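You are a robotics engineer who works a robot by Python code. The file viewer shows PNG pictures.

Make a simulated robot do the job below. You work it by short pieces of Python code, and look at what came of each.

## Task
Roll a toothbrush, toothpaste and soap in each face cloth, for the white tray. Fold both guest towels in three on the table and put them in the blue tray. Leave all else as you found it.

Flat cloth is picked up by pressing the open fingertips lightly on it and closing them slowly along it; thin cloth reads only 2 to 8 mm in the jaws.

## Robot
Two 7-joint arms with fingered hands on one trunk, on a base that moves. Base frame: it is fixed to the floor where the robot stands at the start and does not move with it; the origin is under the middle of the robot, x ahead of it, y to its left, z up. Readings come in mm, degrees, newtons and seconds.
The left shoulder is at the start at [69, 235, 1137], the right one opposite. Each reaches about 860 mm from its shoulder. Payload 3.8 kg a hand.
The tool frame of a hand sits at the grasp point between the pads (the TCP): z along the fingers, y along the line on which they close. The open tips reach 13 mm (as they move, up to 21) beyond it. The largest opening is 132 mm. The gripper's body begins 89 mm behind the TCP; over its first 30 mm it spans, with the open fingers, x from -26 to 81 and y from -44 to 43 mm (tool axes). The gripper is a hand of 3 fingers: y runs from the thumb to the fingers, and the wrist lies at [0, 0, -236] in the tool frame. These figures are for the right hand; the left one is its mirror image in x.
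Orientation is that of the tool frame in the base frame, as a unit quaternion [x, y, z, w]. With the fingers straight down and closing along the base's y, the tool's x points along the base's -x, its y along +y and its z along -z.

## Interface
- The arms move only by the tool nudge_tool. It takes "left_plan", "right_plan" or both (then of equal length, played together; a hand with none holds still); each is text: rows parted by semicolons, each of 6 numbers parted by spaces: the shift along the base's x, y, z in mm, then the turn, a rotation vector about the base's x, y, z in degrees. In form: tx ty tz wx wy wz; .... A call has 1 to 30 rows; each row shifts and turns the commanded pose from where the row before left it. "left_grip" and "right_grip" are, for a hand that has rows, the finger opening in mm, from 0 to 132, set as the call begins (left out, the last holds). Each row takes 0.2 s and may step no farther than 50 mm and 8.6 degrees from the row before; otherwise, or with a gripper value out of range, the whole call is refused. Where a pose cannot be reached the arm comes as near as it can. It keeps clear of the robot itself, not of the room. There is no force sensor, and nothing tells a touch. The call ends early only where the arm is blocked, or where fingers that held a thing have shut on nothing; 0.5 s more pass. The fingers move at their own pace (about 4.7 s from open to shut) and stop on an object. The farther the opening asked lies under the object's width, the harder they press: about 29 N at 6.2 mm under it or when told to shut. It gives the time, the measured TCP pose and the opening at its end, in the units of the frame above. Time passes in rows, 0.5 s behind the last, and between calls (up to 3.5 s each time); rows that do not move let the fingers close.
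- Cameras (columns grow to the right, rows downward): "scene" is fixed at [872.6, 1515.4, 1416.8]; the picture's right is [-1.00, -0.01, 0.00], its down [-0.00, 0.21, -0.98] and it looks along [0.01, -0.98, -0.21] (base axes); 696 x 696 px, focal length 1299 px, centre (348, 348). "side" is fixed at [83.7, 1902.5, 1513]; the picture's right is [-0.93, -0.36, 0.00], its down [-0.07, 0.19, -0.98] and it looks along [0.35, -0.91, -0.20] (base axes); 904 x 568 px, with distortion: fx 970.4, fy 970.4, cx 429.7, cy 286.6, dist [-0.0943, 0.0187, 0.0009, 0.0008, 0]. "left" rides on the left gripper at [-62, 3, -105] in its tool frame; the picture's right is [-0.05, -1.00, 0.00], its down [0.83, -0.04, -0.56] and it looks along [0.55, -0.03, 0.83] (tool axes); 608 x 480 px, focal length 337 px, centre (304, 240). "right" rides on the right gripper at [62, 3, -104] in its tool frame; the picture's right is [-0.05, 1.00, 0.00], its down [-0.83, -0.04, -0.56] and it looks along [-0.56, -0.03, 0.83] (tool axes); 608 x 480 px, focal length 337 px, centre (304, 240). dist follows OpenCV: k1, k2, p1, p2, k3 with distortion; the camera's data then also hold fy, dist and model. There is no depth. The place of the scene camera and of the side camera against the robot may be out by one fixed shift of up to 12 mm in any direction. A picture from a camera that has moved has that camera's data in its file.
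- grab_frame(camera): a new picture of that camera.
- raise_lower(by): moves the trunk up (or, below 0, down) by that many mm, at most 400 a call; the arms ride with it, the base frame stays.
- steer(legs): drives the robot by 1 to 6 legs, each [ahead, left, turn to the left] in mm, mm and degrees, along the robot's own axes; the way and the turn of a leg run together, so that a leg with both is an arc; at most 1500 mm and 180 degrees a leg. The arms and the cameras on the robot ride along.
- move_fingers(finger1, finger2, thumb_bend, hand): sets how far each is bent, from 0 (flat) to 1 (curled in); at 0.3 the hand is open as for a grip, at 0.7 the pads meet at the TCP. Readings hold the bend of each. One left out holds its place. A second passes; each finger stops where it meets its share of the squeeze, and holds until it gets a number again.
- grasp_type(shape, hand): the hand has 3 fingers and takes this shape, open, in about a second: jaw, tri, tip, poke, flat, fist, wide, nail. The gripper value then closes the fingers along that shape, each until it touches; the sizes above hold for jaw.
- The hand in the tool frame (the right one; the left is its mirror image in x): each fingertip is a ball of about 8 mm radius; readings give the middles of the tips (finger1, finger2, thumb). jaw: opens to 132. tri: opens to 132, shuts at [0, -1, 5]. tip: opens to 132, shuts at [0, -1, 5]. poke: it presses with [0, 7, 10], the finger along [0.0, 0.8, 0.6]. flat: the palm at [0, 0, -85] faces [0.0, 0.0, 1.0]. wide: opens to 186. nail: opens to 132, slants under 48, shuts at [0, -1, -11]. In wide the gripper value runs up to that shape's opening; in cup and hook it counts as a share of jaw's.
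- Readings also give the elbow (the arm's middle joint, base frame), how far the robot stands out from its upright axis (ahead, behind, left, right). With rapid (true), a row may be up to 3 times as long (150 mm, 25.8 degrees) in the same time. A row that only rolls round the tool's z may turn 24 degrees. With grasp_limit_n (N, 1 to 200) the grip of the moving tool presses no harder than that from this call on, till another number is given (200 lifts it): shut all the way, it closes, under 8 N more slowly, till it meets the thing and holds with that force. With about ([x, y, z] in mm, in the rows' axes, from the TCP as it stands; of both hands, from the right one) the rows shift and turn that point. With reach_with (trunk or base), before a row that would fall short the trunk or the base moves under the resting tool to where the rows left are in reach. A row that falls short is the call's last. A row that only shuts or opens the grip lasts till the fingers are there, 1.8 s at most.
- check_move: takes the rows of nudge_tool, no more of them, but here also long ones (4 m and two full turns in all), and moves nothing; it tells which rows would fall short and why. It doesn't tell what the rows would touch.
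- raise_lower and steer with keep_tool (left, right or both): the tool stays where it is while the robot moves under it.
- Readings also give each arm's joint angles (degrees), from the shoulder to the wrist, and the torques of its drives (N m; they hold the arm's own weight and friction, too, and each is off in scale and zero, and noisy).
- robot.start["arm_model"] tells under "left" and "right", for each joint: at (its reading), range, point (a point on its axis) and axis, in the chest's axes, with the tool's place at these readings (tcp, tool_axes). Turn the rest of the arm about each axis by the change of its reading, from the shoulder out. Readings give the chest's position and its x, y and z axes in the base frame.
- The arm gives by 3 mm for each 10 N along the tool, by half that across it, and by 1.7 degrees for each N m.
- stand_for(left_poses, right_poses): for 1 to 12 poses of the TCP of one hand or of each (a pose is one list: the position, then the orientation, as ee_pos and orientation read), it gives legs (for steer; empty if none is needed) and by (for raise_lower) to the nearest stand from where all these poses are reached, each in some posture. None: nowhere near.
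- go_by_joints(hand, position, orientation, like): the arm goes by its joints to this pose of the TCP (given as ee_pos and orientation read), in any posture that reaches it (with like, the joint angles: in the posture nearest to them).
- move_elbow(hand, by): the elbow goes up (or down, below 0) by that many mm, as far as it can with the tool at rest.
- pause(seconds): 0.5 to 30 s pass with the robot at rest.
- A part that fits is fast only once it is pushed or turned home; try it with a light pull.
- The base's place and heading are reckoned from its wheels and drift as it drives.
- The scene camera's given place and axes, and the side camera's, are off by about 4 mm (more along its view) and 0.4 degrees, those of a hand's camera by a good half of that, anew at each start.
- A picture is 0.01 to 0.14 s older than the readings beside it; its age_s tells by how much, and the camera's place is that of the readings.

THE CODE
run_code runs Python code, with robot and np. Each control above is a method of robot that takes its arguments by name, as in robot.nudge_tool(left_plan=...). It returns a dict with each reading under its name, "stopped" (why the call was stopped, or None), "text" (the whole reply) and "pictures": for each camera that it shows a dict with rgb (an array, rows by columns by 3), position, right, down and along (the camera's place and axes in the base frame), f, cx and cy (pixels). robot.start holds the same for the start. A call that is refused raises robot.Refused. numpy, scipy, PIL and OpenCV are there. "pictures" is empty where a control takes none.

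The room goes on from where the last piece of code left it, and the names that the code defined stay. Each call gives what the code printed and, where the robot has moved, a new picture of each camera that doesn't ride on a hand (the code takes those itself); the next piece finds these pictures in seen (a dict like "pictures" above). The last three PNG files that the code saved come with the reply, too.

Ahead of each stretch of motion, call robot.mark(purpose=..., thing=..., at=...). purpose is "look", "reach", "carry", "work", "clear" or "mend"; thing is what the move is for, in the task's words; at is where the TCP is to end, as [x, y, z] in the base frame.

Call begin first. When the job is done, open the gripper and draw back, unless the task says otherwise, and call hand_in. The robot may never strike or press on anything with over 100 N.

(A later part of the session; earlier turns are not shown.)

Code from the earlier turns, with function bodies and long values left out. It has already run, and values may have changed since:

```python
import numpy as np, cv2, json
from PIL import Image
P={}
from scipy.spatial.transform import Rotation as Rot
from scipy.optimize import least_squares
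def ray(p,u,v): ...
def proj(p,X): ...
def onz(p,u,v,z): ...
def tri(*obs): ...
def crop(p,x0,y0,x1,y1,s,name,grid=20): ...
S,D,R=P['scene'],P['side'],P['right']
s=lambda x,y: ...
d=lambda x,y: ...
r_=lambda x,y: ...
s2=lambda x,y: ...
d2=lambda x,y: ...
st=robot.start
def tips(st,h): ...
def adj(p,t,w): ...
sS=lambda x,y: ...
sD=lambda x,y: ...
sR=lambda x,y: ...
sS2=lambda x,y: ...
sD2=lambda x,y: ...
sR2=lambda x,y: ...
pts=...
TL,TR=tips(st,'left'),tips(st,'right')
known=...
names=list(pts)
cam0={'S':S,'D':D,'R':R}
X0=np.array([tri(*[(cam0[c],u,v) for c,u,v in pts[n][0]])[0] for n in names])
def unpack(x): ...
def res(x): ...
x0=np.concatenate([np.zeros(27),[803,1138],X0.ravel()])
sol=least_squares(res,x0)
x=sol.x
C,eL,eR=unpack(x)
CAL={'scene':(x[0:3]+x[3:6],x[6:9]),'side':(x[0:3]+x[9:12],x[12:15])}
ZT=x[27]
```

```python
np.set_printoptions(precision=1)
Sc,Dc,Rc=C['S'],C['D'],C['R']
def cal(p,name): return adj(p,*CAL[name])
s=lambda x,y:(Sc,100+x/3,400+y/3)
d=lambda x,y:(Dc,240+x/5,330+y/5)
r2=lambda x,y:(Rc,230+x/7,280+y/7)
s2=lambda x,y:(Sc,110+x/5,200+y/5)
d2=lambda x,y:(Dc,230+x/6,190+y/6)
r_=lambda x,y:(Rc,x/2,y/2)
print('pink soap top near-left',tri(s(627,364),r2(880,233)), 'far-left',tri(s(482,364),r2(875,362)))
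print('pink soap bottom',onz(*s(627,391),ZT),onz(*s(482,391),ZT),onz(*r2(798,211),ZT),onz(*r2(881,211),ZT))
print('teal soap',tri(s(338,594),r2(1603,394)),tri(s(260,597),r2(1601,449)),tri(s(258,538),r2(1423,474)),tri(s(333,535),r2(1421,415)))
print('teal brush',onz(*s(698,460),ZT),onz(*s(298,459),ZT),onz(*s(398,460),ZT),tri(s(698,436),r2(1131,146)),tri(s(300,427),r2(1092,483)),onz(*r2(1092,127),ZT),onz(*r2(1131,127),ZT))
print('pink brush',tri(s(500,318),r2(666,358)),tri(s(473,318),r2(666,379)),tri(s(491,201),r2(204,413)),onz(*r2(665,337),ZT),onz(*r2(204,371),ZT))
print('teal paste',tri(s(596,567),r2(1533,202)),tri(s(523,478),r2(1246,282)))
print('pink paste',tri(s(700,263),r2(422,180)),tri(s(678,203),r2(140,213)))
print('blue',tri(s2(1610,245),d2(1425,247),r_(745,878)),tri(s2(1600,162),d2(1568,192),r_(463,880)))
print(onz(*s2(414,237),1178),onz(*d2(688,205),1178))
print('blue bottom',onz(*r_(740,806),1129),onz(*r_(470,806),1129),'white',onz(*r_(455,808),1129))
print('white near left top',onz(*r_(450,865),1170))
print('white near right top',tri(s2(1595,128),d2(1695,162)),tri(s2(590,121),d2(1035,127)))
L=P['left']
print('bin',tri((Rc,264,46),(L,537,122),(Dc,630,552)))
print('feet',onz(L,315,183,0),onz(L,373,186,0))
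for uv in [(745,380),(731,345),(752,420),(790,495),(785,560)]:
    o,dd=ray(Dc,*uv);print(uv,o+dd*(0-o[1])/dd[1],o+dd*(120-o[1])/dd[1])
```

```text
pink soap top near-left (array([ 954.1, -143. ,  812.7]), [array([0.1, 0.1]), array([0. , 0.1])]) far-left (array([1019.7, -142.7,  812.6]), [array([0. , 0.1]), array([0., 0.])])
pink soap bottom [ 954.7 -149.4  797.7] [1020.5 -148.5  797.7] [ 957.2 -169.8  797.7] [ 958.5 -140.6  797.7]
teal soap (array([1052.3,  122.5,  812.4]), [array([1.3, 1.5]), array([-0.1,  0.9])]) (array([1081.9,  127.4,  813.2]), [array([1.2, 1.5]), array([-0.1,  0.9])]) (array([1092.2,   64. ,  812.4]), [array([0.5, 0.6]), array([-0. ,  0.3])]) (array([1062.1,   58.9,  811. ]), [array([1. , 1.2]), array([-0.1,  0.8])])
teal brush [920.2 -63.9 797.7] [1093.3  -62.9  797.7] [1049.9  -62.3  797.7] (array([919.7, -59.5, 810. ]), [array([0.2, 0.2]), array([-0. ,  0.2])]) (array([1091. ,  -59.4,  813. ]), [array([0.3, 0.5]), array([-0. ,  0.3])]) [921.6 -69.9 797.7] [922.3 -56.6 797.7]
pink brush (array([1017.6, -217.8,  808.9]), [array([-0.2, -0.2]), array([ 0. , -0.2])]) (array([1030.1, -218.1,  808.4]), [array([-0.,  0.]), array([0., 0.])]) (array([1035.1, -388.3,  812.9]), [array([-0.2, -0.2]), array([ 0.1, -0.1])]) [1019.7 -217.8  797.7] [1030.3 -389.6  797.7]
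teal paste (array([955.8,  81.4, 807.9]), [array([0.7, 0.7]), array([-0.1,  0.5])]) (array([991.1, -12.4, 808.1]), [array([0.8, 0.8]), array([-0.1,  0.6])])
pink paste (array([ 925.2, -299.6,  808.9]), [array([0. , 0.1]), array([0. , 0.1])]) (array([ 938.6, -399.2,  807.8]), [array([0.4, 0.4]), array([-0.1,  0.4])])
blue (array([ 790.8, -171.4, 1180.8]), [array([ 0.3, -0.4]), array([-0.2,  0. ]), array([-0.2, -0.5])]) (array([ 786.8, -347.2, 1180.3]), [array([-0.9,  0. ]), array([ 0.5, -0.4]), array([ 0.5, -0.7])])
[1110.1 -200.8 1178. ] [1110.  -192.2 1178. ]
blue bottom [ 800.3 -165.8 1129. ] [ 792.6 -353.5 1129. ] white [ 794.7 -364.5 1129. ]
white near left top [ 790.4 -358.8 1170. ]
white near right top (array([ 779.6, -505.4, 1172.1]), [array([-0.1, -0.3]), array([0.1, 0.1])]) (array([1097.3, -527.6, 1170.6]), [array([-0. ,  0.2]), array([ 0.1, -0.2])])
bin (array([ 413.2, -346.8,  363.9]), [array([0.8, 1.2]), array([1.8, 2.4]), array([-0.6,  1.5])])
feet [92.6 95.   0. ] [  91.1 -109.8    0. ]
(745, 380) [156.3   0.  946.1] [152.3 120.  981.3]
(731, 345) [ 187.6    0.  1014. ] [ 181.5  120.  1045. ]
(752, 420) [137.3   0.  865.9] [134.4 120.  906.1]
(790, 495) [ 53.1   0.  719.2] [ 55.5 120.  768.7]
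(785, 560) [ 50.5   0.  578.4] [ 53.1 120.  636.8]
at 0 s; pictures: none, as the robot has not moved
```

```python
AM=robot.start['arm_model']
def fk(h,q,chest):
    m=AM[h];cp,cR=chest
    Rm=np.eye(3);t=np.zeros(3);pts_=[];axs=[]
    for i in range(7):
        a=np.array(m['axis'][i]);a=a/np.linalg.norm(a);p=np.array(m['point'][i])
        pts_.append(cp+cR@(Rm@p+t));axs.append(cR@Rm@a)
        Ri=Rot.from_rotvec(a*np.radians(q[i]-m['at'][i])).as_matrix()
        t=t+Rm@(p-Ri@p);Rm=Rm@Ri
    tcp=cp+cR@(Rm@np.array(m['tcp'])+t)
    TA=Rot.from_matrix(np.array(m['tool_axes']).T).as_matrix()
    return tcp,cR@Rm@TA,np.array(pts_),np.array(axs)
def chest_of(st): return np.array(st['chest position']),np.array(st['chest axes']).T
for h in ['left','right']:
    t,Rm,pp,ax=fk(h,st[h+'_joint angles'],chest_of(st));print(t,Rot.from_matrix(Rm).as_quat().round(3));print(pp)
R0=Rot.from_quat([0,1,0,0])
def ori(yaw=0,tilt=0,roll=0):
    # yaw about z, then tilt: wrist toward the robot (about y), roll about x
    return Rot.from_euler('x',roll,degrees=True)*Rot.from_euler('y',-tilt,degrees=True)*Rot.from_euler('z',yaw,degrees=True)*R0
def pose(p,o): return [float(v) for v in p]+[float(v) for v in o.as_quat()]
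print(ori(0,30).as_matrix())
r=robot.stand_for(left_poses=[pose([1072,93,818],ori(-81)),pose([972,38,818],ori(-70)),pose([985,-63,818],ori(0))],right_poses=[pose([1028,-290,818],ori(-86)),pose([931,-345,818],ori(-82)),pose([987,-157,818],ori(0))]);print(r)
r=robot.stand_for(left_poses=[pose([650,220,818],ori(-90)),pose([900,210,818],ori(-90))],right_poses=[pose([640,-20,818],ori(-90)),pose([890,-30,818],ori(-90))]);print(r)
r=robot.stand_for(right_poses=[pose([940,-470,1160],ori(0))]);print(r)
print('pedal',onz(Rc,324,40,20),onz(Rc,324,22,20),onz(Rc,324,53,20),onz(L,413,95,20), 'lid',onz(Rc,310,46,350),onz(Rc,217,46,350),onz(Rc,266,96,350))
print('feet',onz(L,301,183,0),onz(L,329,183,0),onz(L,360,186,0),onz(L,387,186,0))
```

```text
[522.4 154.3 985.8] [ 0.  1. -0. -0.]
[[  42.3  173.9 1120.3]
 [  69.2  235.2 1136.8]
 [ 148.2  289.9 1148. ]
 [ 348.7  393.4 1178.3]
 [ 421.6  327.5 1194.8]
 [ 523.3  154.6 1222.1]
 [ 523.1  154.5 1167.1]]
[ 410.9 -233.7 1286.3] [ 0.  1. -0. -0.]
[[  42.3 -173.9 1120.3]
 [  61.  -231.1 1154. ]
 [ 102.2 -290.2 1218.6]
 [ 215.2 -405.8 1378.8]
 [ 284.9 -364.7 1437.1]
 [ 411.8 -232.3 1522.7]
 [ 411.6 -232.6 1467.7]]
[[-0.9  0.   0.5]
 [ 0.   1.   0. ]
 [-0.5  0.  -0.9]]
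{'stopped': None, 'text': 'legs: None\nby: None', 'legs': None, 'by': None, 'pictures': {}}
{'stopped': None, 'text': 'legs: [[300.0, 150.0, 0.0]]\nby: -100.0', 'legs': [[300.0, 150.0, 0.0]], 'by': -100.0, 'pictures': {}}
{'stopped': None, 'text': 'legs: None\nby: None', 'legs': None, 'by': None, 'pictures': {}}
pedal [ 424.3 -175.3   20. ] [ 371.3 -174.2   20. ] [ 464.3 -176.1   20. ] [ 397.9 -175.4   20. ] lid [ 417.9 -226.6  350. ] [ 404.5 -476.7  350. ] [ 536.8 -359.4  350. ]
feet [ 90.2 143.9   0. ] [94.9 46.   0. ] [ 88.9 -64.    0. ] [  93.5 -159.     0. ]
at 0 s; pictures: scene, side
```

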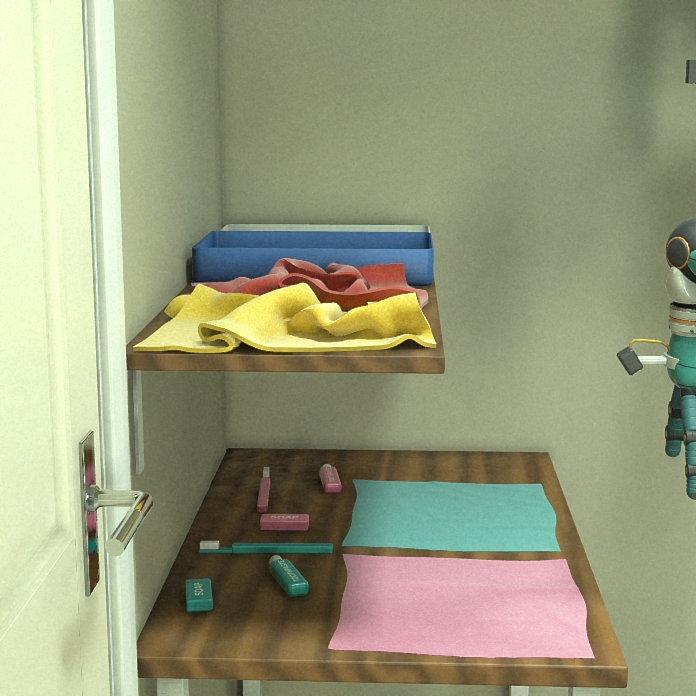

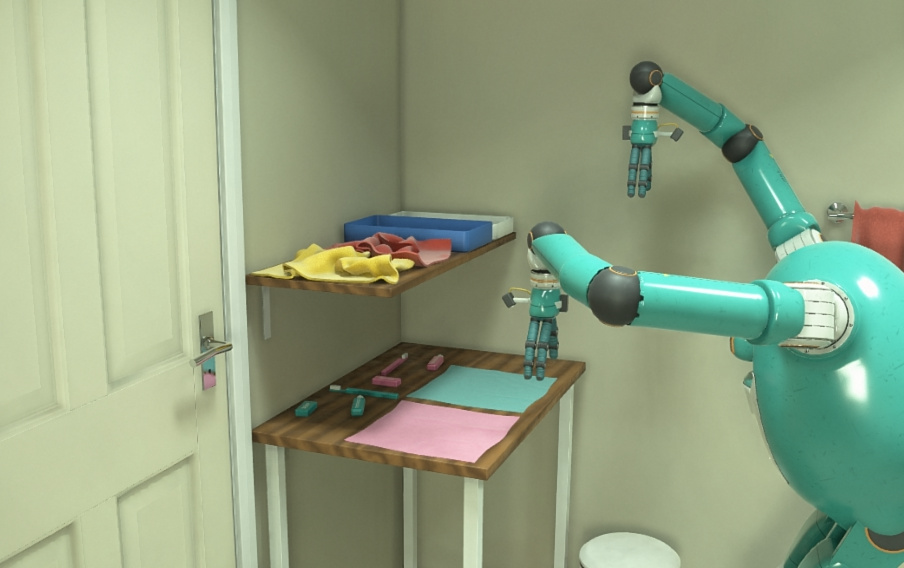

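```python
def ik(h,p,o,chest,q0,wq=0.02,elbow=None):
    lo,hi=np.array(AM[h]['range']).T
    q0=np.clip(np.array(q0,float),lo+.5,hi-.5);Rt=o.as_matrix()
    def f(q):
        t,Rm,pp,ax=fk(h,q,chest)
        e=[t-p,Rot.from_matrix(Rt@Rm.T).as_rotvec()*300,(q-q0)*wq]
        if elbow is not None:e.append([(pp[3][2]-elbow)*0.05])
        return np.concatenate(e)
    s_=least_squares(f,q0,bounds=(lo,hi));t,Rm,pp,ax=fk(h,s_.x,chest)
    return s_.x,np.linalg.norm(s_.fun[:6]),pp[3]
def chest_at(bx,by,hd,dz,pitch=20.2,cx=23.5):
    Rz=Rot.from_euler('z',hd,degrees=True)
    return np.array([bx,by,0])+Rz.apply([cx,0,1127.2+dz]),(Rz*Rot.from_euler('y',pitch,degrees=True)).as_matrix()
ch=chest_at(420,200,0,-120)
for q0 in ([105.8,58,-66,93,-82,98,0],st['right_joint angles']):
  print('seed',q0)
  for nm,p,yaw in [('tsoap',[1072,93,818],9),('tpaste',[970,42,818],20),('tbrush',[992,-63,818],90),('psoap',[987,-157,818],90),('pbrush',[1028,-290,818],4),('ppaste',[931,-343,818],8),('tplace',[710,-220,820],-3),('pplace',[720,91,820],-3)]:
    for add in (-90,90):
        q,e,el=ik('right',np.array(p),ori(yaw+add),ch,q0,elbow=1020);print(nm,yaw+add,q,round(e,1),el)
print('left')
for yaw in (-90,90):
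    print(ik('left',np.array([420+370,200+170,850]),ori(yaw),ch,st['left_joint angles']))
```

```text
seed [105.8, 58, -66, 93, -82, 98, 0]
tsoap -81 [ 107.1   31.   -63.7   43.5  -97.    96.8 -154.1] 0.1 [ 812.5  -52.3 1022.9]
tsoap 99 [107.   30.9 -63.2  43.5 -97.5  97.   25.9] 0.0 [ 812.5  -52.1 1022.1]
tpaste -70 [  99.2   54.1  -63.6   87.5  -89.8   96.5 -144.8] 0.0 [ 776.9 -183.8 1020.6]
tpaste 110 [ 99.2  54.1 -63.6  87.5 -89.8  96.5  35.2] 0.0 [ 776.9 -183.8 1020.6]
tbrush 0 [ 94.8  63.3 -60.9  82.4 -90.1  96.5 130.2] 0.0 [ 747.1 -231.2 1020.9]
tbrush 180 [ 94.8  63.4 -60.9  82.4 -90.1  96.5 -49.8] 0.0 [ 747.1 -231.2 1020.9]
psoap 0 [ 89.4  71.8 -57.   79.4 -90.   96.4 118.1] 0.0 [ 712.3 -270.2 1021.4]
psoap 180 [ 89.4  71.8 -57.   79.4 -89.9  96.4 -61.9] 0.0 [ 712.2 -270.3 1021.4]
pbrush -86 [  92.5   74.9  -64.8   61.8  -89.8   90.9 -172. ] 35.3 [ 704.  -277.  1035.7]
pbrush 94 [ 93.   66.9 -57.5  43.7 -95.4  96.6  -6.5] 0.0 [ 733.7 -247.7 1022.8]
ppaste -82 [  69.7   90.2  -43.7   82.3  -89.5   92.2 -172. ] 42.2 [ 616.2 -333.5 1032.7]
ppaste 98 [ 72.3  86.4 -43.3  70.  -89.3  95.9  -5.6] 0.0 [ 634.1 -325.7 1023.7]
tplace -93 [ 153.4  132.4 -128.6  134.4  -86.7   95.4 -144.8] 0.0 [ 443.7 -352.8 1026.9]
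tplace 87 [ 153.3  132.4 -128.5  134.4  -86.7   95.3   35.2] 0.0 [ 443.7 -352.8 1027.2]
pplace -93 [ 97.2  57.4 -58.9 140.3 -82.1  96.2 -72.3] 0.0 [ 766.7 -202.1 1020.1]
pplace 87 [ 97.4  57.4 -59.1 140.3 -82.1  96.1 107.7] 0.0 [ 766.7 -202.1 1020.9]
seed [163.1, 71.5, -101.5, 81.4, 132.3, -115.4, -43.6]
tsoap -81 [108.5  31.6 -67.9  43.6  86.8 -95.1  26.1] 0.0 [ 812.3  -53.3 1029.3]
tsoap 99 [ 108.5   31.7  -68.1   43.7   87.   -95.1 -153.9] 0.0 [ 812.3  -53.4 1029.6]
tpaste -70 [100.1  54.5 -65.2  87.6  91.1 -95.5  35.2] 0.0 [ 776.6 -184.3 1025.1]
tpaste 110 [ 100.1   54.5  -65.1   87.6   91.1  -95.6 -144.8] 0.0 [ 776.6 -184.3 1025. ]
tbrush 0 [ 96.   63.9 -63.   82.4  91.1 -95.4 -49.8] 0.0 [ 746.6 -231.6 1026. ]
tbrush 180 [ 96.   63.9 -63.   82.4  91.1 -95.3 130.2] 0.0 [ 746.6 -231.7 1026.1]
psoap 0 [ 91.   72.5 -59.8  79.5  91.4 -95.1 -61.9] 0.0 [ 711.7 -270.6 1027.2]
psoap 180 [ 91.   72.5 -59.9  79.5  91.4 -95.1 118.1] 0.0 [ 711.6 -270.6 1027.3]
pbrush -86 [ 95.4  67.8 -64.4  43.8  89.5 -94.5  -6.4] 0.0 [ 732.7 -248.3 1031.3]
pbrush 94 [  92.5   74.9  -64.9   61.9   90.2  -90.8 -172. ] 35.2 [ 703.9 -277.1 1035.8]
ppaste -82 [ 75.2  87.6 -48.5  70.2  93.  -94.   -5.7] 0.0 [ 633.3 -325.6 1031.8]
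ppaste 98 [  69.8   90.2  -43.8   82.3   90.5  -92.2 -172. ] 42.2 [ 616.1 -333.6 1032.9]
tplace -93 [ 155.3  133.  -129.9  134.3   92.8  -96.4   35.2] 0.0 [ 444.1 -352.7 1021.8]
tplace 87 [ 155.4  133.1 -130.   134.3   92.8  -96.4 -144.8] 0.0 [ 444.2 -352.7 1021.6]
pplace -93 [ 98.   57.8 -59.8 140.3  98.  -95.4 107.6] 0.0 [ 766.2 -202.8 1024. ]
pplace 87 [ 97.8  57.7 -59.6 140.3  98.  -95.6 -72.4] 0.0 [ 766.4 -202.6 1023.2]
left
(array([ 97.1,  71.1, -57.1, 129.9, -78.2,  96.1, -97.8]), np.float64(0.009776405272798425), array([ 721.4,  658.6, 1048.5]))
(array([107.4,  74.3, -70. , 130.2, -76. ,  88.7,  80.5]), np.float64(0.01668638652282416), array([ 712.8,  659. , 1086. ]))
at 0 s; pictures: none, as the robot has not moved
```

```python
from scipy.spatial.transform import Slerp
ST=dict(robot.start)
CMD={h:(np.array(ST[h+'_ee_pos'],float),Rot.from_quat(ST[h+'_orientation'])) for h in ['left','right']}
TIPLOG=[]
def upd(r,quiet=False):
    global ST
    if 'left_ee_pos' in r or 'right_ee_pos' in r:
        ST.update({k:v for k,v in r.items() if k not in('pictures',)})
    for h in ['left','right']:
        TIPLOG.append((h,ST[h+'_shape'],ST[h+'_finger_gap'],ST[h+'_bend'],ST[h+'_fingertips']))
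    if not quiet: show()
def meas(h): return np.array(ST[h+'_ee_pos'],float),Rot.from_quat(ST[h+'_orientation'])
def sync(hs=('left','right')):
    for h in hs: CMD[h]=meas(h)
def show():
    print('t',ST['time'],'stopped',ST['stopped'],'base',ST['robot x, y, heading'],'chest',ST['chest position'])
    for h in ['left','right']:
        p,o=meas(h)
        print(h,p,'err',(p-CMD[h][0]).round(1),np.degrees((o*CMD[h][1].inv()).as_rotvec()).round(1),'gap',ST[h+'_finger_gap'],'q',ST[h+'_joint angles'],'elb',ST[h+'_elbow'])
def samples(h,wps,v,w):
    # wps: (pos,rot[,rows]) ; None keeps the last
    p,o=CMD[h];out=[]
    for wp in wps:
        p1=p if wp[0] is None else np.array(wp[0],float);o1=o if wp[1] is None else wp[1]
        rv=(o1*o.inv()).as_rotvec()
        n=wp[2] if len(wp)>2 else max(1,int(np.ceil(max(np.linalg.norm(p1-p)/v,np.degrees(np.linalg.norm(rv))/w))))
        for i in range(1,n+1): out.append((p+(p1-p)*i/n,Rot.from_rotvec(rv*i/n)*o))
        p,o=p1,o1
    return out
def rows(h,sm):
    p,o=CMD[h];rr=[]
    for p1,o1 in sm:
        rr.append(' '.join('%.3f'%a for a in np.concatenate([p1-p,np.degrees((o1*o.inv()).as_rotvec())])));p,o=p1,o1
    return '; '.join(rr)
def move(left=None,right=None,lg=None,rg=None,v=42,w=7.5,check=False,quiet=False,**kw):
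    sm={h:samples(h,x,v,w) for h,x in (('left',left),('right',right)) if x is not None}
    n=max(len(x) for x in sm.values())
    for h in sm: sm[h]+= [sm[h][-1]]*(n-len(sm[h]))
    a={h+'_plan':rows(h,sm[h]) for h in sm}
    if check:
        r=robot.check_move(**a);print(n,'rows:',r['text']);return r
    if lg is not None:a['left_grip']=lg
    if rg is not None:a['right_grip']=rg
    r=robot.nudge_tool(**a,**kw)
    for h in sm: CMD[h]=sm[h][-1]
    upd(r,quiet)
    if r['stopped']: print('STOPPED',r['text']);sync(list(sm))
    return r
def grab(c,name=None,s=2):
    p=robot.grab_frame(camera=c)['pictures'][c]
    if name: Image.fromarray(p['rgb']).resize((p['rgb'].shape[1]*s,p['rgb'].shape[0]*s),Image.BICUBIC).save(name)
    return p
Lw=[([390,190,1040],ori(87,0,-15),12)];Rw=[([430,-190,975],ori(-70,25),12)]
move(left=Lw,right=Rw,check=True)
```

```text
12 rows: every row is in reach
left fingertips at the last pose, as now bent (base frame): [[317.0, 203.0, 1031.0], [316.0, 180.0, 1037.0], [465.0, 185.0, 1037.0]]
right fingertips at the last pose, as now bent (base frame): [[492.0, -154.0, 999.0], [499.0, -177.0, 1002.0], [368.0, -216.0, 942.0]]
at 0 s; pictures: scene, side
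```

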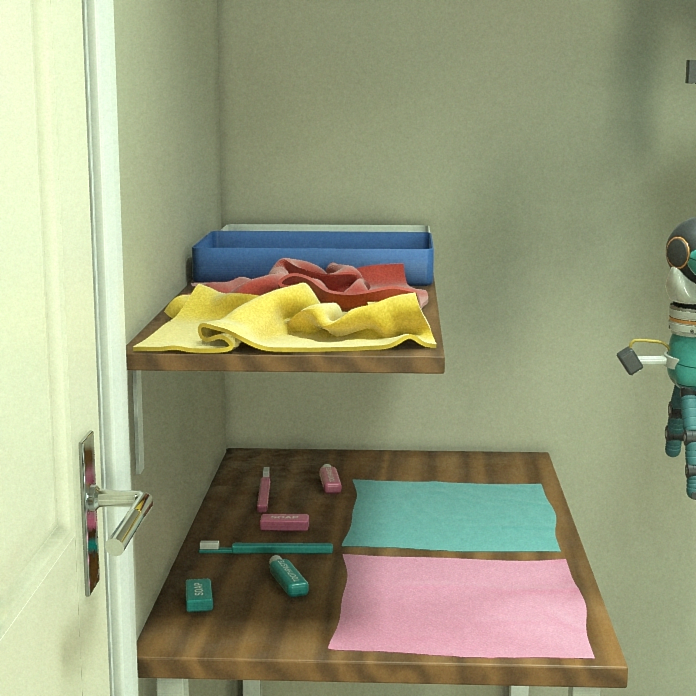

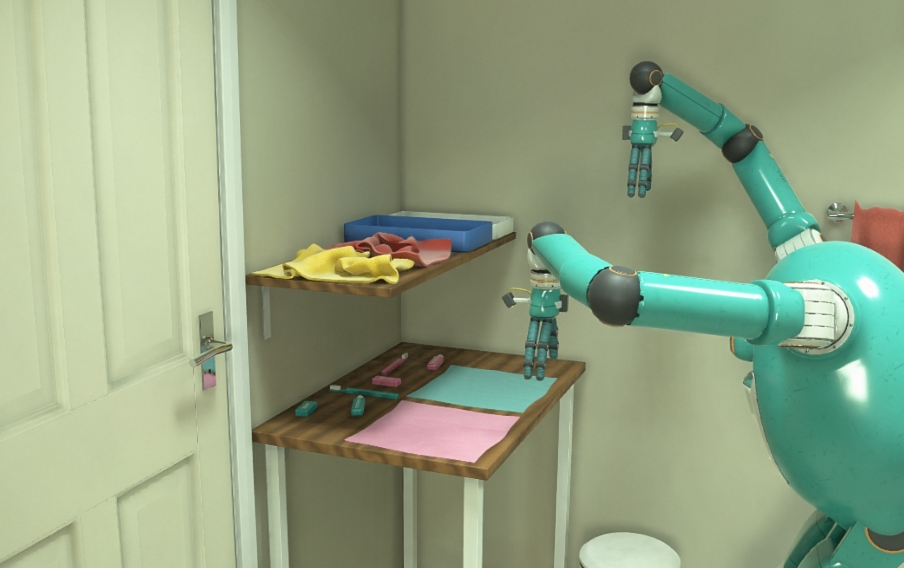

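```python
robot.mark(purpose='reach',thing='teal toothpaste',at=[972,38,818])
r=robot.steer(legs=[[220,200,0]]);upd(r);sync();print(r['text'])
R1=grab('right','r.png');L1=grab('left','l.png')
```

```text
t 2.9 stopped None base [223.7, 194.3, 0.1] chest [246.3, 193.8, 1127.4]
left [745.8 346.8 986. ] err [223.5 192.1   0. ] [-0.  -0.  -0.1] gap 131.9 q [105.8, 58.2, -66.2, 93.3, -82.6, 97.8, -30.6] elb [573.1, 586.9, 1178.1]
right [ 633.   -41.1 1286.4] err [222.2 192.6   0.1] [ 0.1 -0.1 -0.1] gap 131.9 q [163.1, 71.5, -101.5, 81.4, 132.3, -115.4, -43.7] elb [437.2, -212.2, 1378.8]
time: 2.9
left_ee_pos: [745.8, 346.8, 986.0]
left_orientation: [0.003, 1.0, -0.001, -0.002]
left_finger_gap: 131.9
left_shape: jaw
left_bend: [0.3, 0.3, 0.3]
left_fingertips: [[-12.1, 73.9, 4.8], [11.8, 73.5, 5.3], [0.3, -75.8, 3.5]]
left_joint angles: [105.8, 58.2, -66.2, 93.3, -82.6, 97.8, -30.6]
left_joint torques: [15.65, 5.12, 7.19, 0.15, 0.05, -0.17, -0.03]
left_elbow: [573.1, 586.9, 1178.1]
right_ee_pos: [633.0, -41.1, 1286.4]
right_orientation: [0.003, 1.0, -0.003, -0.002]
right_finger_gap: 131.9
right_shape: jaw
right_bend: [0.3, 0.3, 0.3]
right_fingertips: [[12.5, 73.8, 4.4], [-11.9, 73.6, 4.9], [0.6, -74.5, 4.8]]
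right_joint angles: [163.1, 71.5, -101.5, 81.4, 132.3, -115.4, -43.7]
right_joint torques: [11.02, -2.66, 4.39, -3.69, -0.03, 0.14, 0.09]
right_elbow: [437.2, -212.2, 1378.8]
trunk travel left (down, up): [-424.0, 57.0]
robot x, y, heading: [223.7, 194.3, 0.1]
stands out: [610.0, 280.0, 460.0, 480.0]
chest position: [246.3, 193.8, 1127.4]
chest axes: [[0.9386, -0.0029, -0.3449], [0.0032, 1.0, 0.0002], [0.3449, -0.0012, 0.9386]]
at 3 s; pictures: scene, side, r.png, l.png
```

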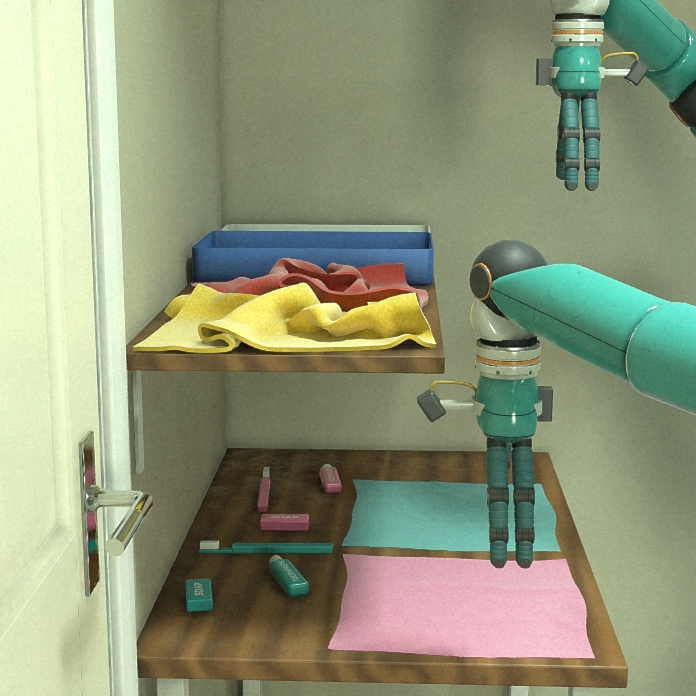

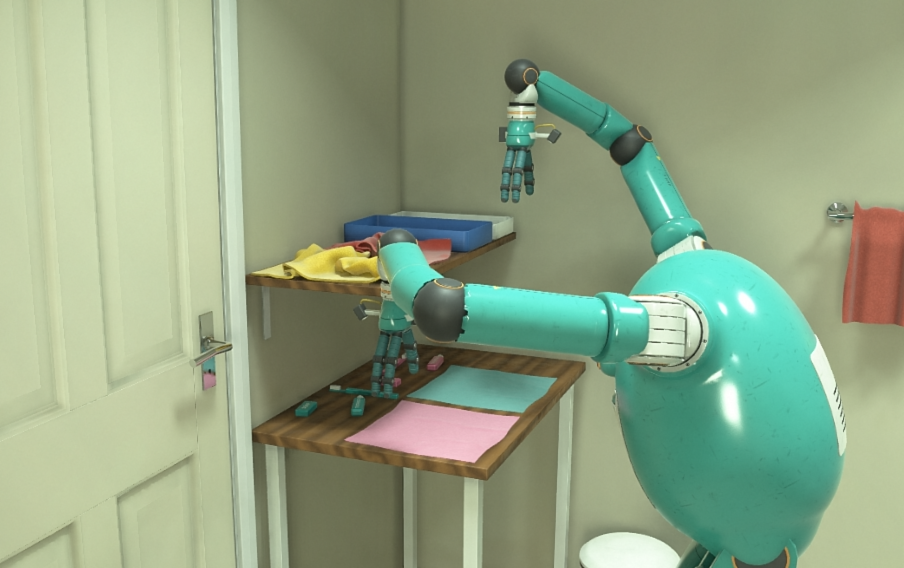

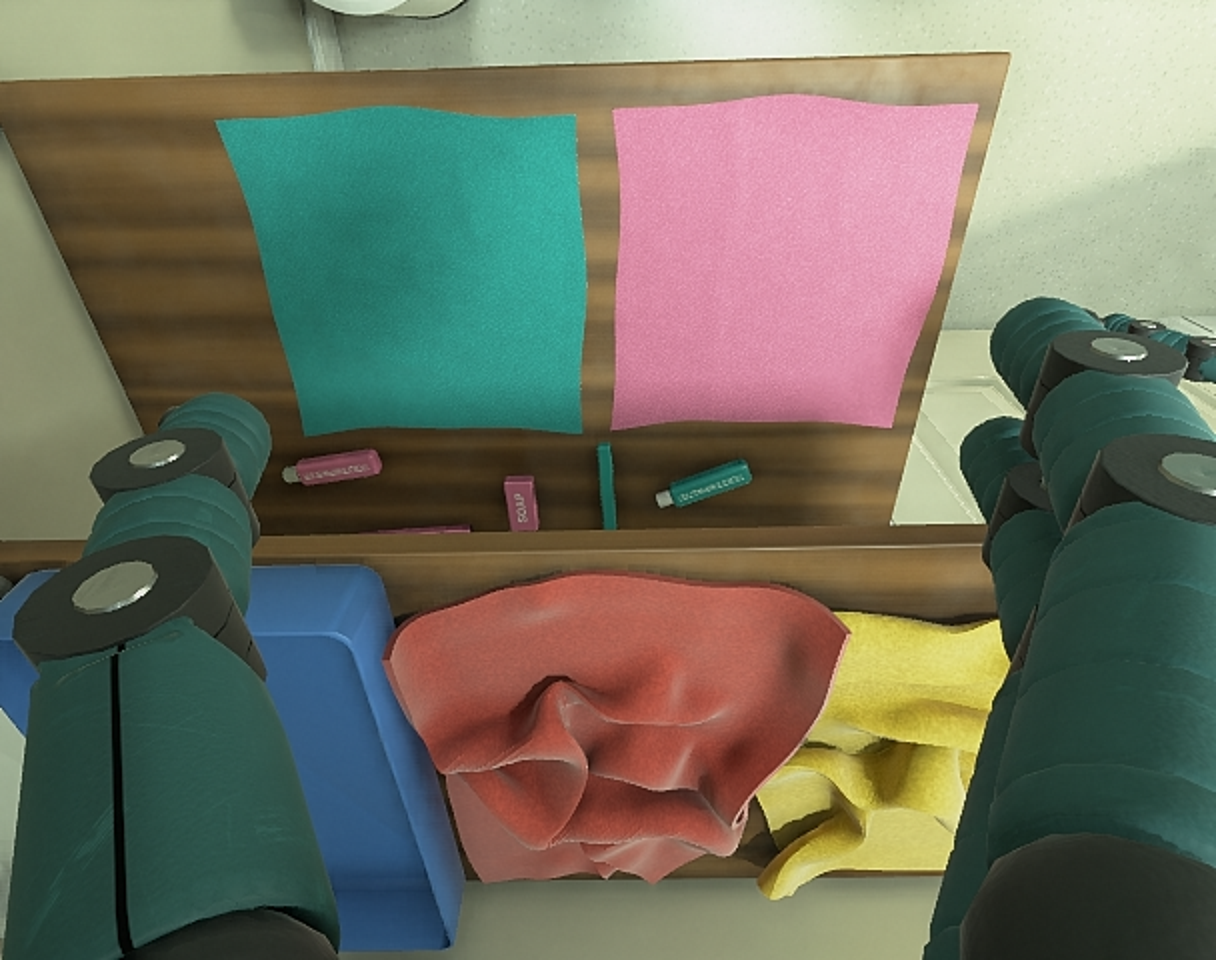

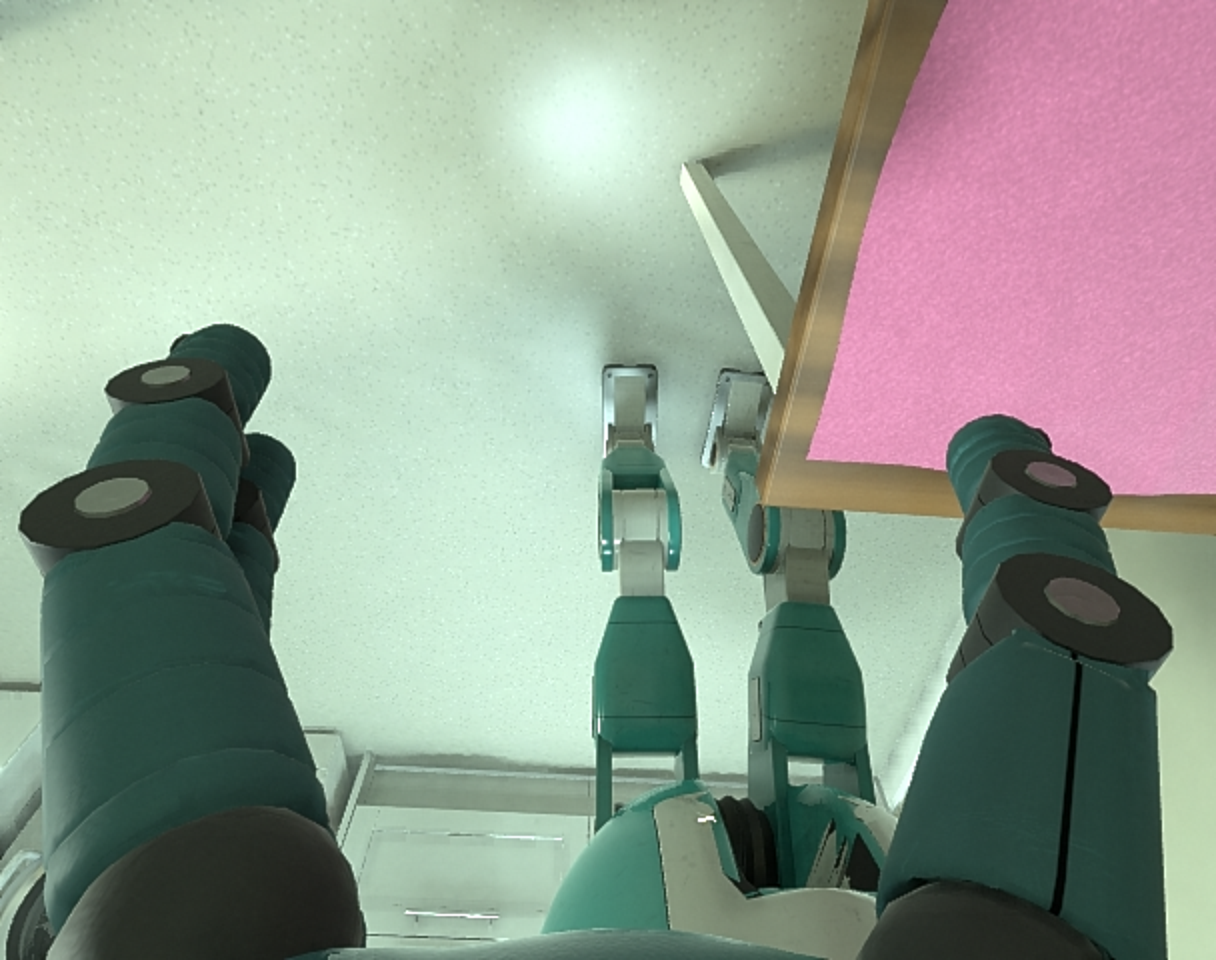

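```python
W={n:Xi for n,Xi in zip(names,x[29:].reshape(-1,3))}
def hc(p,h='right'):
    # apply the fitted mount error of the right camera (found in the default orientation)
    if h!='right': return p
    o=meas(h)[1]*R0.inv()
    return adj(p,o.apply(x[15:18]),o.apply(x[18:21]))
R1c=hc(R1)
for n,uv in [('tNR',(216,121)),('tNL',(576,115)),('tFR',(304,435)),('tFL',(582,433)),('pNR',(612,109)),('pNL',(978,104)),('pFR',(611,430)),('pFL',(893,428)),('TNL',(1009,54))]:
    print(n,onz(R1c,uv[0]/2,uv[1]/2,W[n][2])-W[n])
print('left',onz(L1,807/2,459/2,799)-W['pNL'],onz(L1,760/2,500/2,797.7)-W['TNL'])
S1=cal(seen['scene'],'scene')
print(proj(S1,tips(ST,'left')),proj(S1,tips(ST,'right')))
crop(S1,470,500,560,590,8,'a.png',10);crop(S1,535,130,625,220,8,'b.png',10)
robot.mark(purpose='reach',thing='teal toothpaste',at=[972,38,818])
Lw=[([615,385,1040],ori(87,0,-15),12)];Rw=[([655,10,980],ori(-70,25),12)]
move(left=Lw,right=Rw,rg=48,lg=50)
print(ST['right_fingertips'],ST['right_bend'])
r=robot.raise_lower(by=-120);upd(r);sync();print(r['text'])
```

```text
tNR [0.8 0.7 0. ]
tNL [0.8 1.4 0. ]
tFR [-2.2  0.4  0. ]
tFL [-0.4 -1.1  0. ]
pNR [0.1 0.1 0. ]
pNL [ 1.3 -1.9  0. ]
pFR [-1.  0.  0.]
pFL [0.8 2.5 0. ]
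TNL [ 1.1 -3.4  0. ]
left [-4.2 -0.6 -0. ] [-0.4  1.3  0.5]
[[497.6 557.9]
 [524.2 558.4]
 [496.3 502.1]] [[591.  185.1]
 [569.5 185.6]
 [562.3 174.5]]
t 5.9 stopped None base [223.8, 194.4, 0.1] chest [246.7, 193.9, 1127.3]
left [ 615.5  385.1 1039.7] err [ 0.5  0.1 -0.3] [ 0.1  0.1 -0.1] gap 49.8 q [104.7, 87.2, -60.2, 122.9, -62.3, 84.5, 60.2] elb [458.9, 695.8, 1217.8]
right [655.1  10.2 979.7] err [ 0.1  0.2 -0.3] [0.1 0.1 0. ] gap 47.4 q [135.9, 79.4, -105.6, 138.8, 80.4, -67.7, 69.2] elb [476.1, -262.9, 1285.9]
[[11.5, 32.2, 5.8], [-12.7, 31.8, 4.6], [0.7, -32.5, 4.1]] [0.56, 0.56, 0.56]
t 7.9 stopped None base [223.7, 194.4, 0.1] chest [277.5, 194.1, 1005.7]
left [615.  385.7 921.1] err [   0.     0.7 -118.9] [-0.  -0.2  0.1] gap 49.8 q [94.5, 84.9, -28.6, 127.9, -64.0, 96.4, 69.7] elb [502.0, 698.8, 1034.0]
right [654.7  10.  861.4] err [  -0.3    0.  -118.6] [ 0.1 -0.   0.1] gap 47.4 q [93.8, 72.9, -37.0, 143.9, 78.8, -104.9, 66.8] elb [544.9, -277.3, 991.9]
time: 7.9
left_ee_pos: [615.0, 385.7, 921.1]
left_orientation: [-0.683, 0.719, -0.096, -0.089]
left_finger_gap: 49.8
left_shape: jaw
left_bend: [0.55, 0.55, 0.55]
left_fingertips: [[-13.0, 31.5, 4.8], [12.3, 31.7, 4.8], [0.1, -34.5, 4.1]]
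left_joint angles: [94.5, 84.9, -28.6, 127.9, -64.0, 96.4, 69.7]
left_joint torques: [9.01, 6.84, 5.7, -0.81, 0.07, -0.44, -0.08]
left_elbow: [502.0, 698.8, 1034.0]
right_ee_pos: [654.7, 10.0, 861.4]
right_orientation: [0.559, 0.8, 0.125, 0.177]
right_finger_gap: 47.4
right_shape: jaw
right_bend: [0.56, 0.56, 0.56]
right_fingertips: [[11.5, 32.2, 5.8], [-12.7, 31.8, 4.6], [0.7, -32.5, 4.1]]
right_joint angles: [93.8, 72.9, -37.0, 143.9, 78.8, -104.9, 66.8]
right_joint torques: [10.53, 2.5, 4.87, -1.12, -0.59, 0.3, 0.14]
right_elbow: [544.9, -277.3, 991.9]
trunk travel left (down, up): [-304.0, 177.0]
robot x, y, heading: [223.7, 194.4, 0.1]
stands out: [480.0, 290.0, 580.0, 540.0]
chest position: [277.5, 194.1, 1005.7]
chest axes: [[0.8457, -0.0027, -0.5336], [0.0032, 1.0, 0.0], [0.5336, -0.0017, 0.8457]]
at 8 s; pictures: scene, side, a.png, b.png
```

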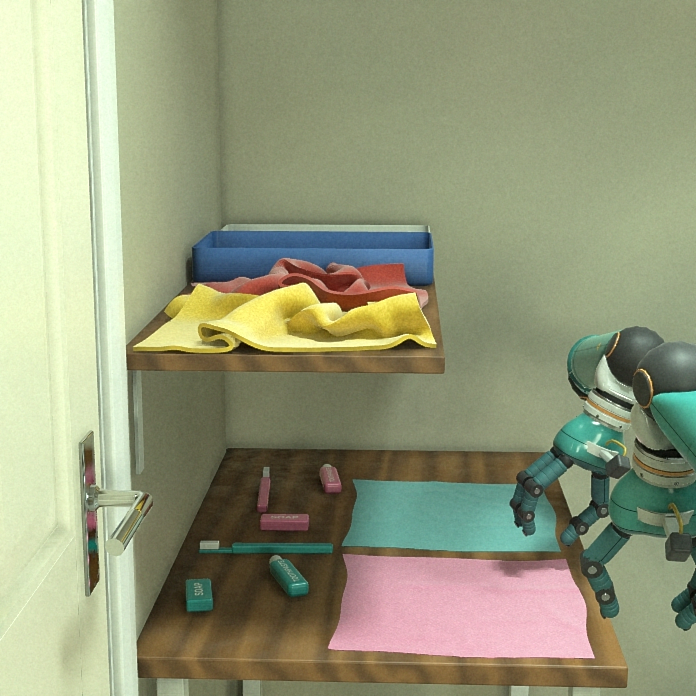

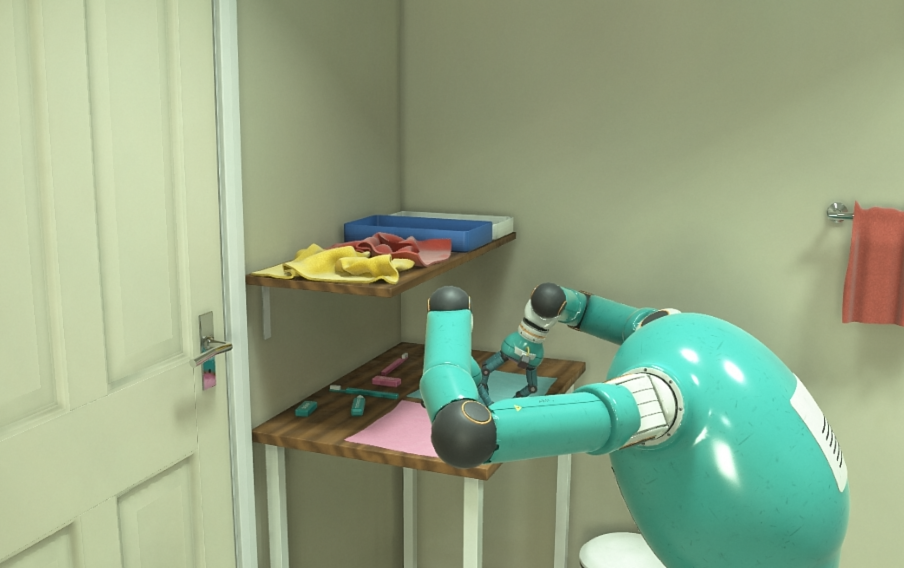

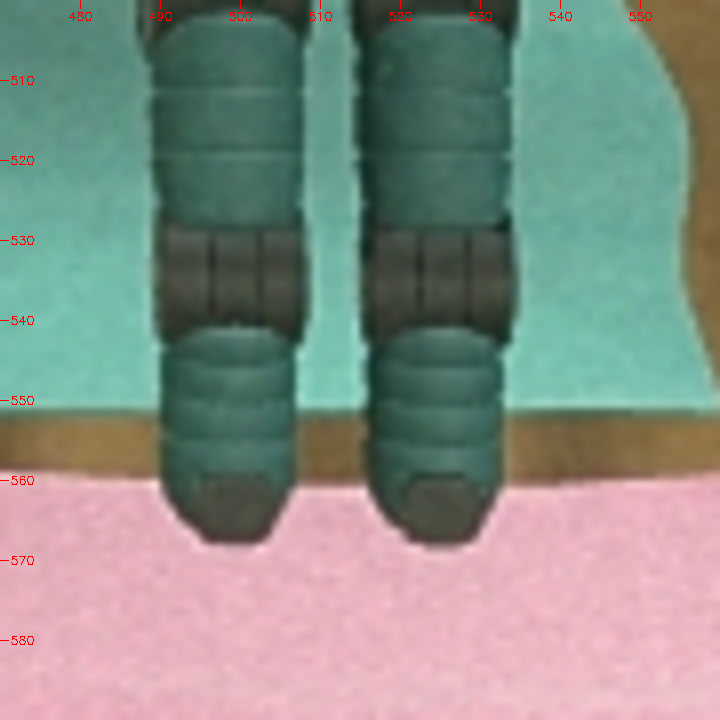

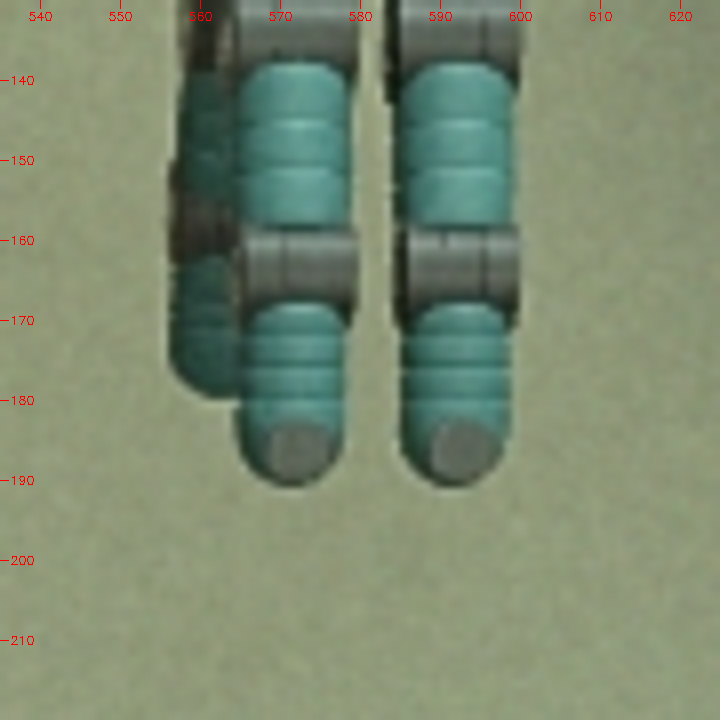

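```python
D1=cal(seen['side'],'side')
for uv in [(606,380),(612,455),(622,490),(636,520),(662,560)]:
    o,dd=ray(D1,*uv);print(uv,o+dd*(194-o[1])/dd[1]-[223.7,0,0],o+dd*(140-o[1])/dd[1]-[223.7,0,0])
R2=grab('right','r.png');L2=grab('left','l.png')
```

```text
(606, 380) [171.9 194.  976.6] [181.5 140.  959.9]
(612, 455) [154.5 194.  832.2] [163.5 140.  810.9]
(622, 490) [132.5 194.  765.2] [140.8 140.  741.8]
(636, 520) [103.3 194.  708.7] [110.7 140.  683.6]
(662, 560) [ 50.3 194.  635.3] [ 56.1 140.  607.8]
at 8 s; pictures: r.png, l.png
```

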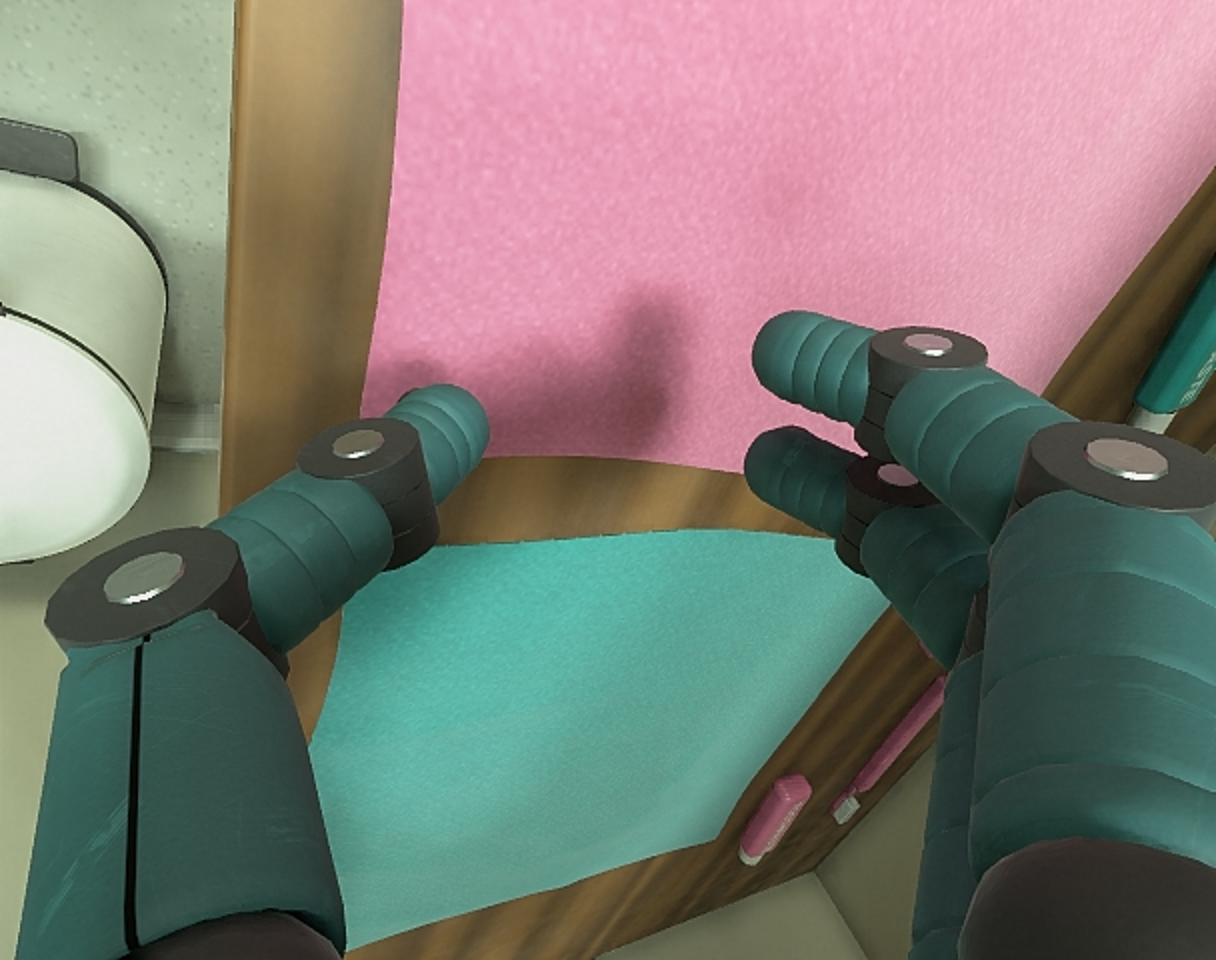

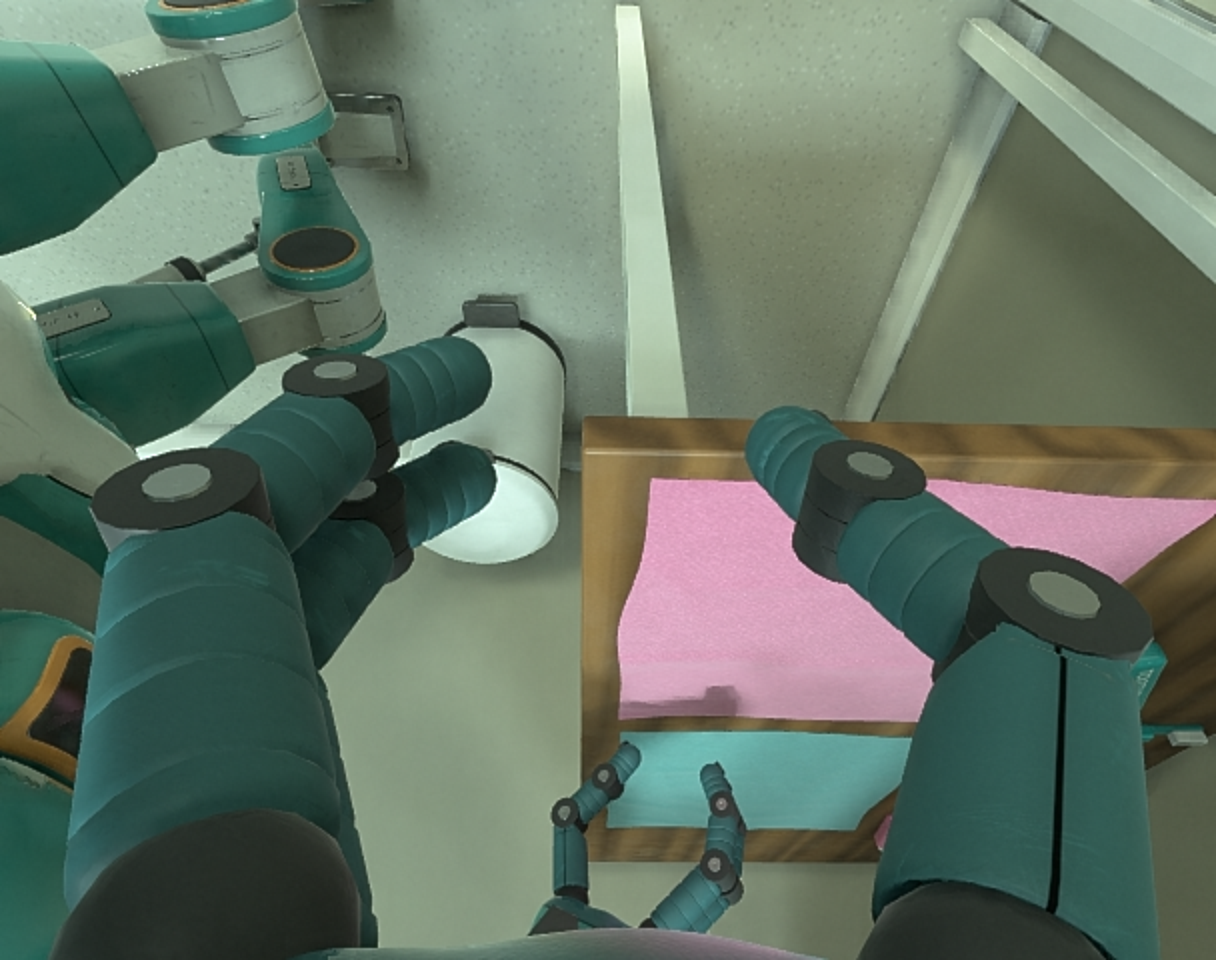

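```python
for uv,y in [((167,55),260),((192,160),60)]:
    o,dd=ray(L2,*uv);print('knee',o+dd*(y-o[1])/dd[1])
robot.mark(purpose='reach',thing='teal soap',at=[1072,93,814])
r=robot.steer(legs=[[156,-44,0]]);upd(r);sync()
R3=grab('right','r.png');L3=grab('left','l.png')
move(right=[([1000,75,843],ori(5,26),10),([1072,93,836],ori(9,15),3),([1072,93,814],ori(9,6),3)],check=True)
```

```text
knee [393.2 260.  415.7]
knee [385.5  60.  421.5]
t 13.5 stopped stopped in leg 1: the robot was blocked (the scanner: something stands in the base's way); the commanded pose is now the measured one base [341.9, 159.8, 0.1] chest [397.4, 159.6, 1005.7]
left [734.3 352.6 919.9] err [119.3 -33.1  -1.2] [-0.   0.   0.2] gap 49.8 q [94.4, 84.9, -28.7, 127.9, -64.0, 96.3, 69.7] elb [620.1, 665.2, 1033.0]
right [775.2 -22.8 860.3] err [120.5 -32.8  -1.1] [-0.   0.   0.2] gap 47.4 q [93.9, 72.8, -37.3, 143.9, 78.6, -104.9, 66.9] elb [665.8, -311.1, 990.9]
16 rows: every row is in reach
right fingertips at the last pose, as now bent (base frame): [[1056.0, 123.0, 808.0], [1079.0, 127.0, 810.0], [1078.0, 61.0, 811.0]]
at 14 s; pictures: scene, side, r.png, l.png
```

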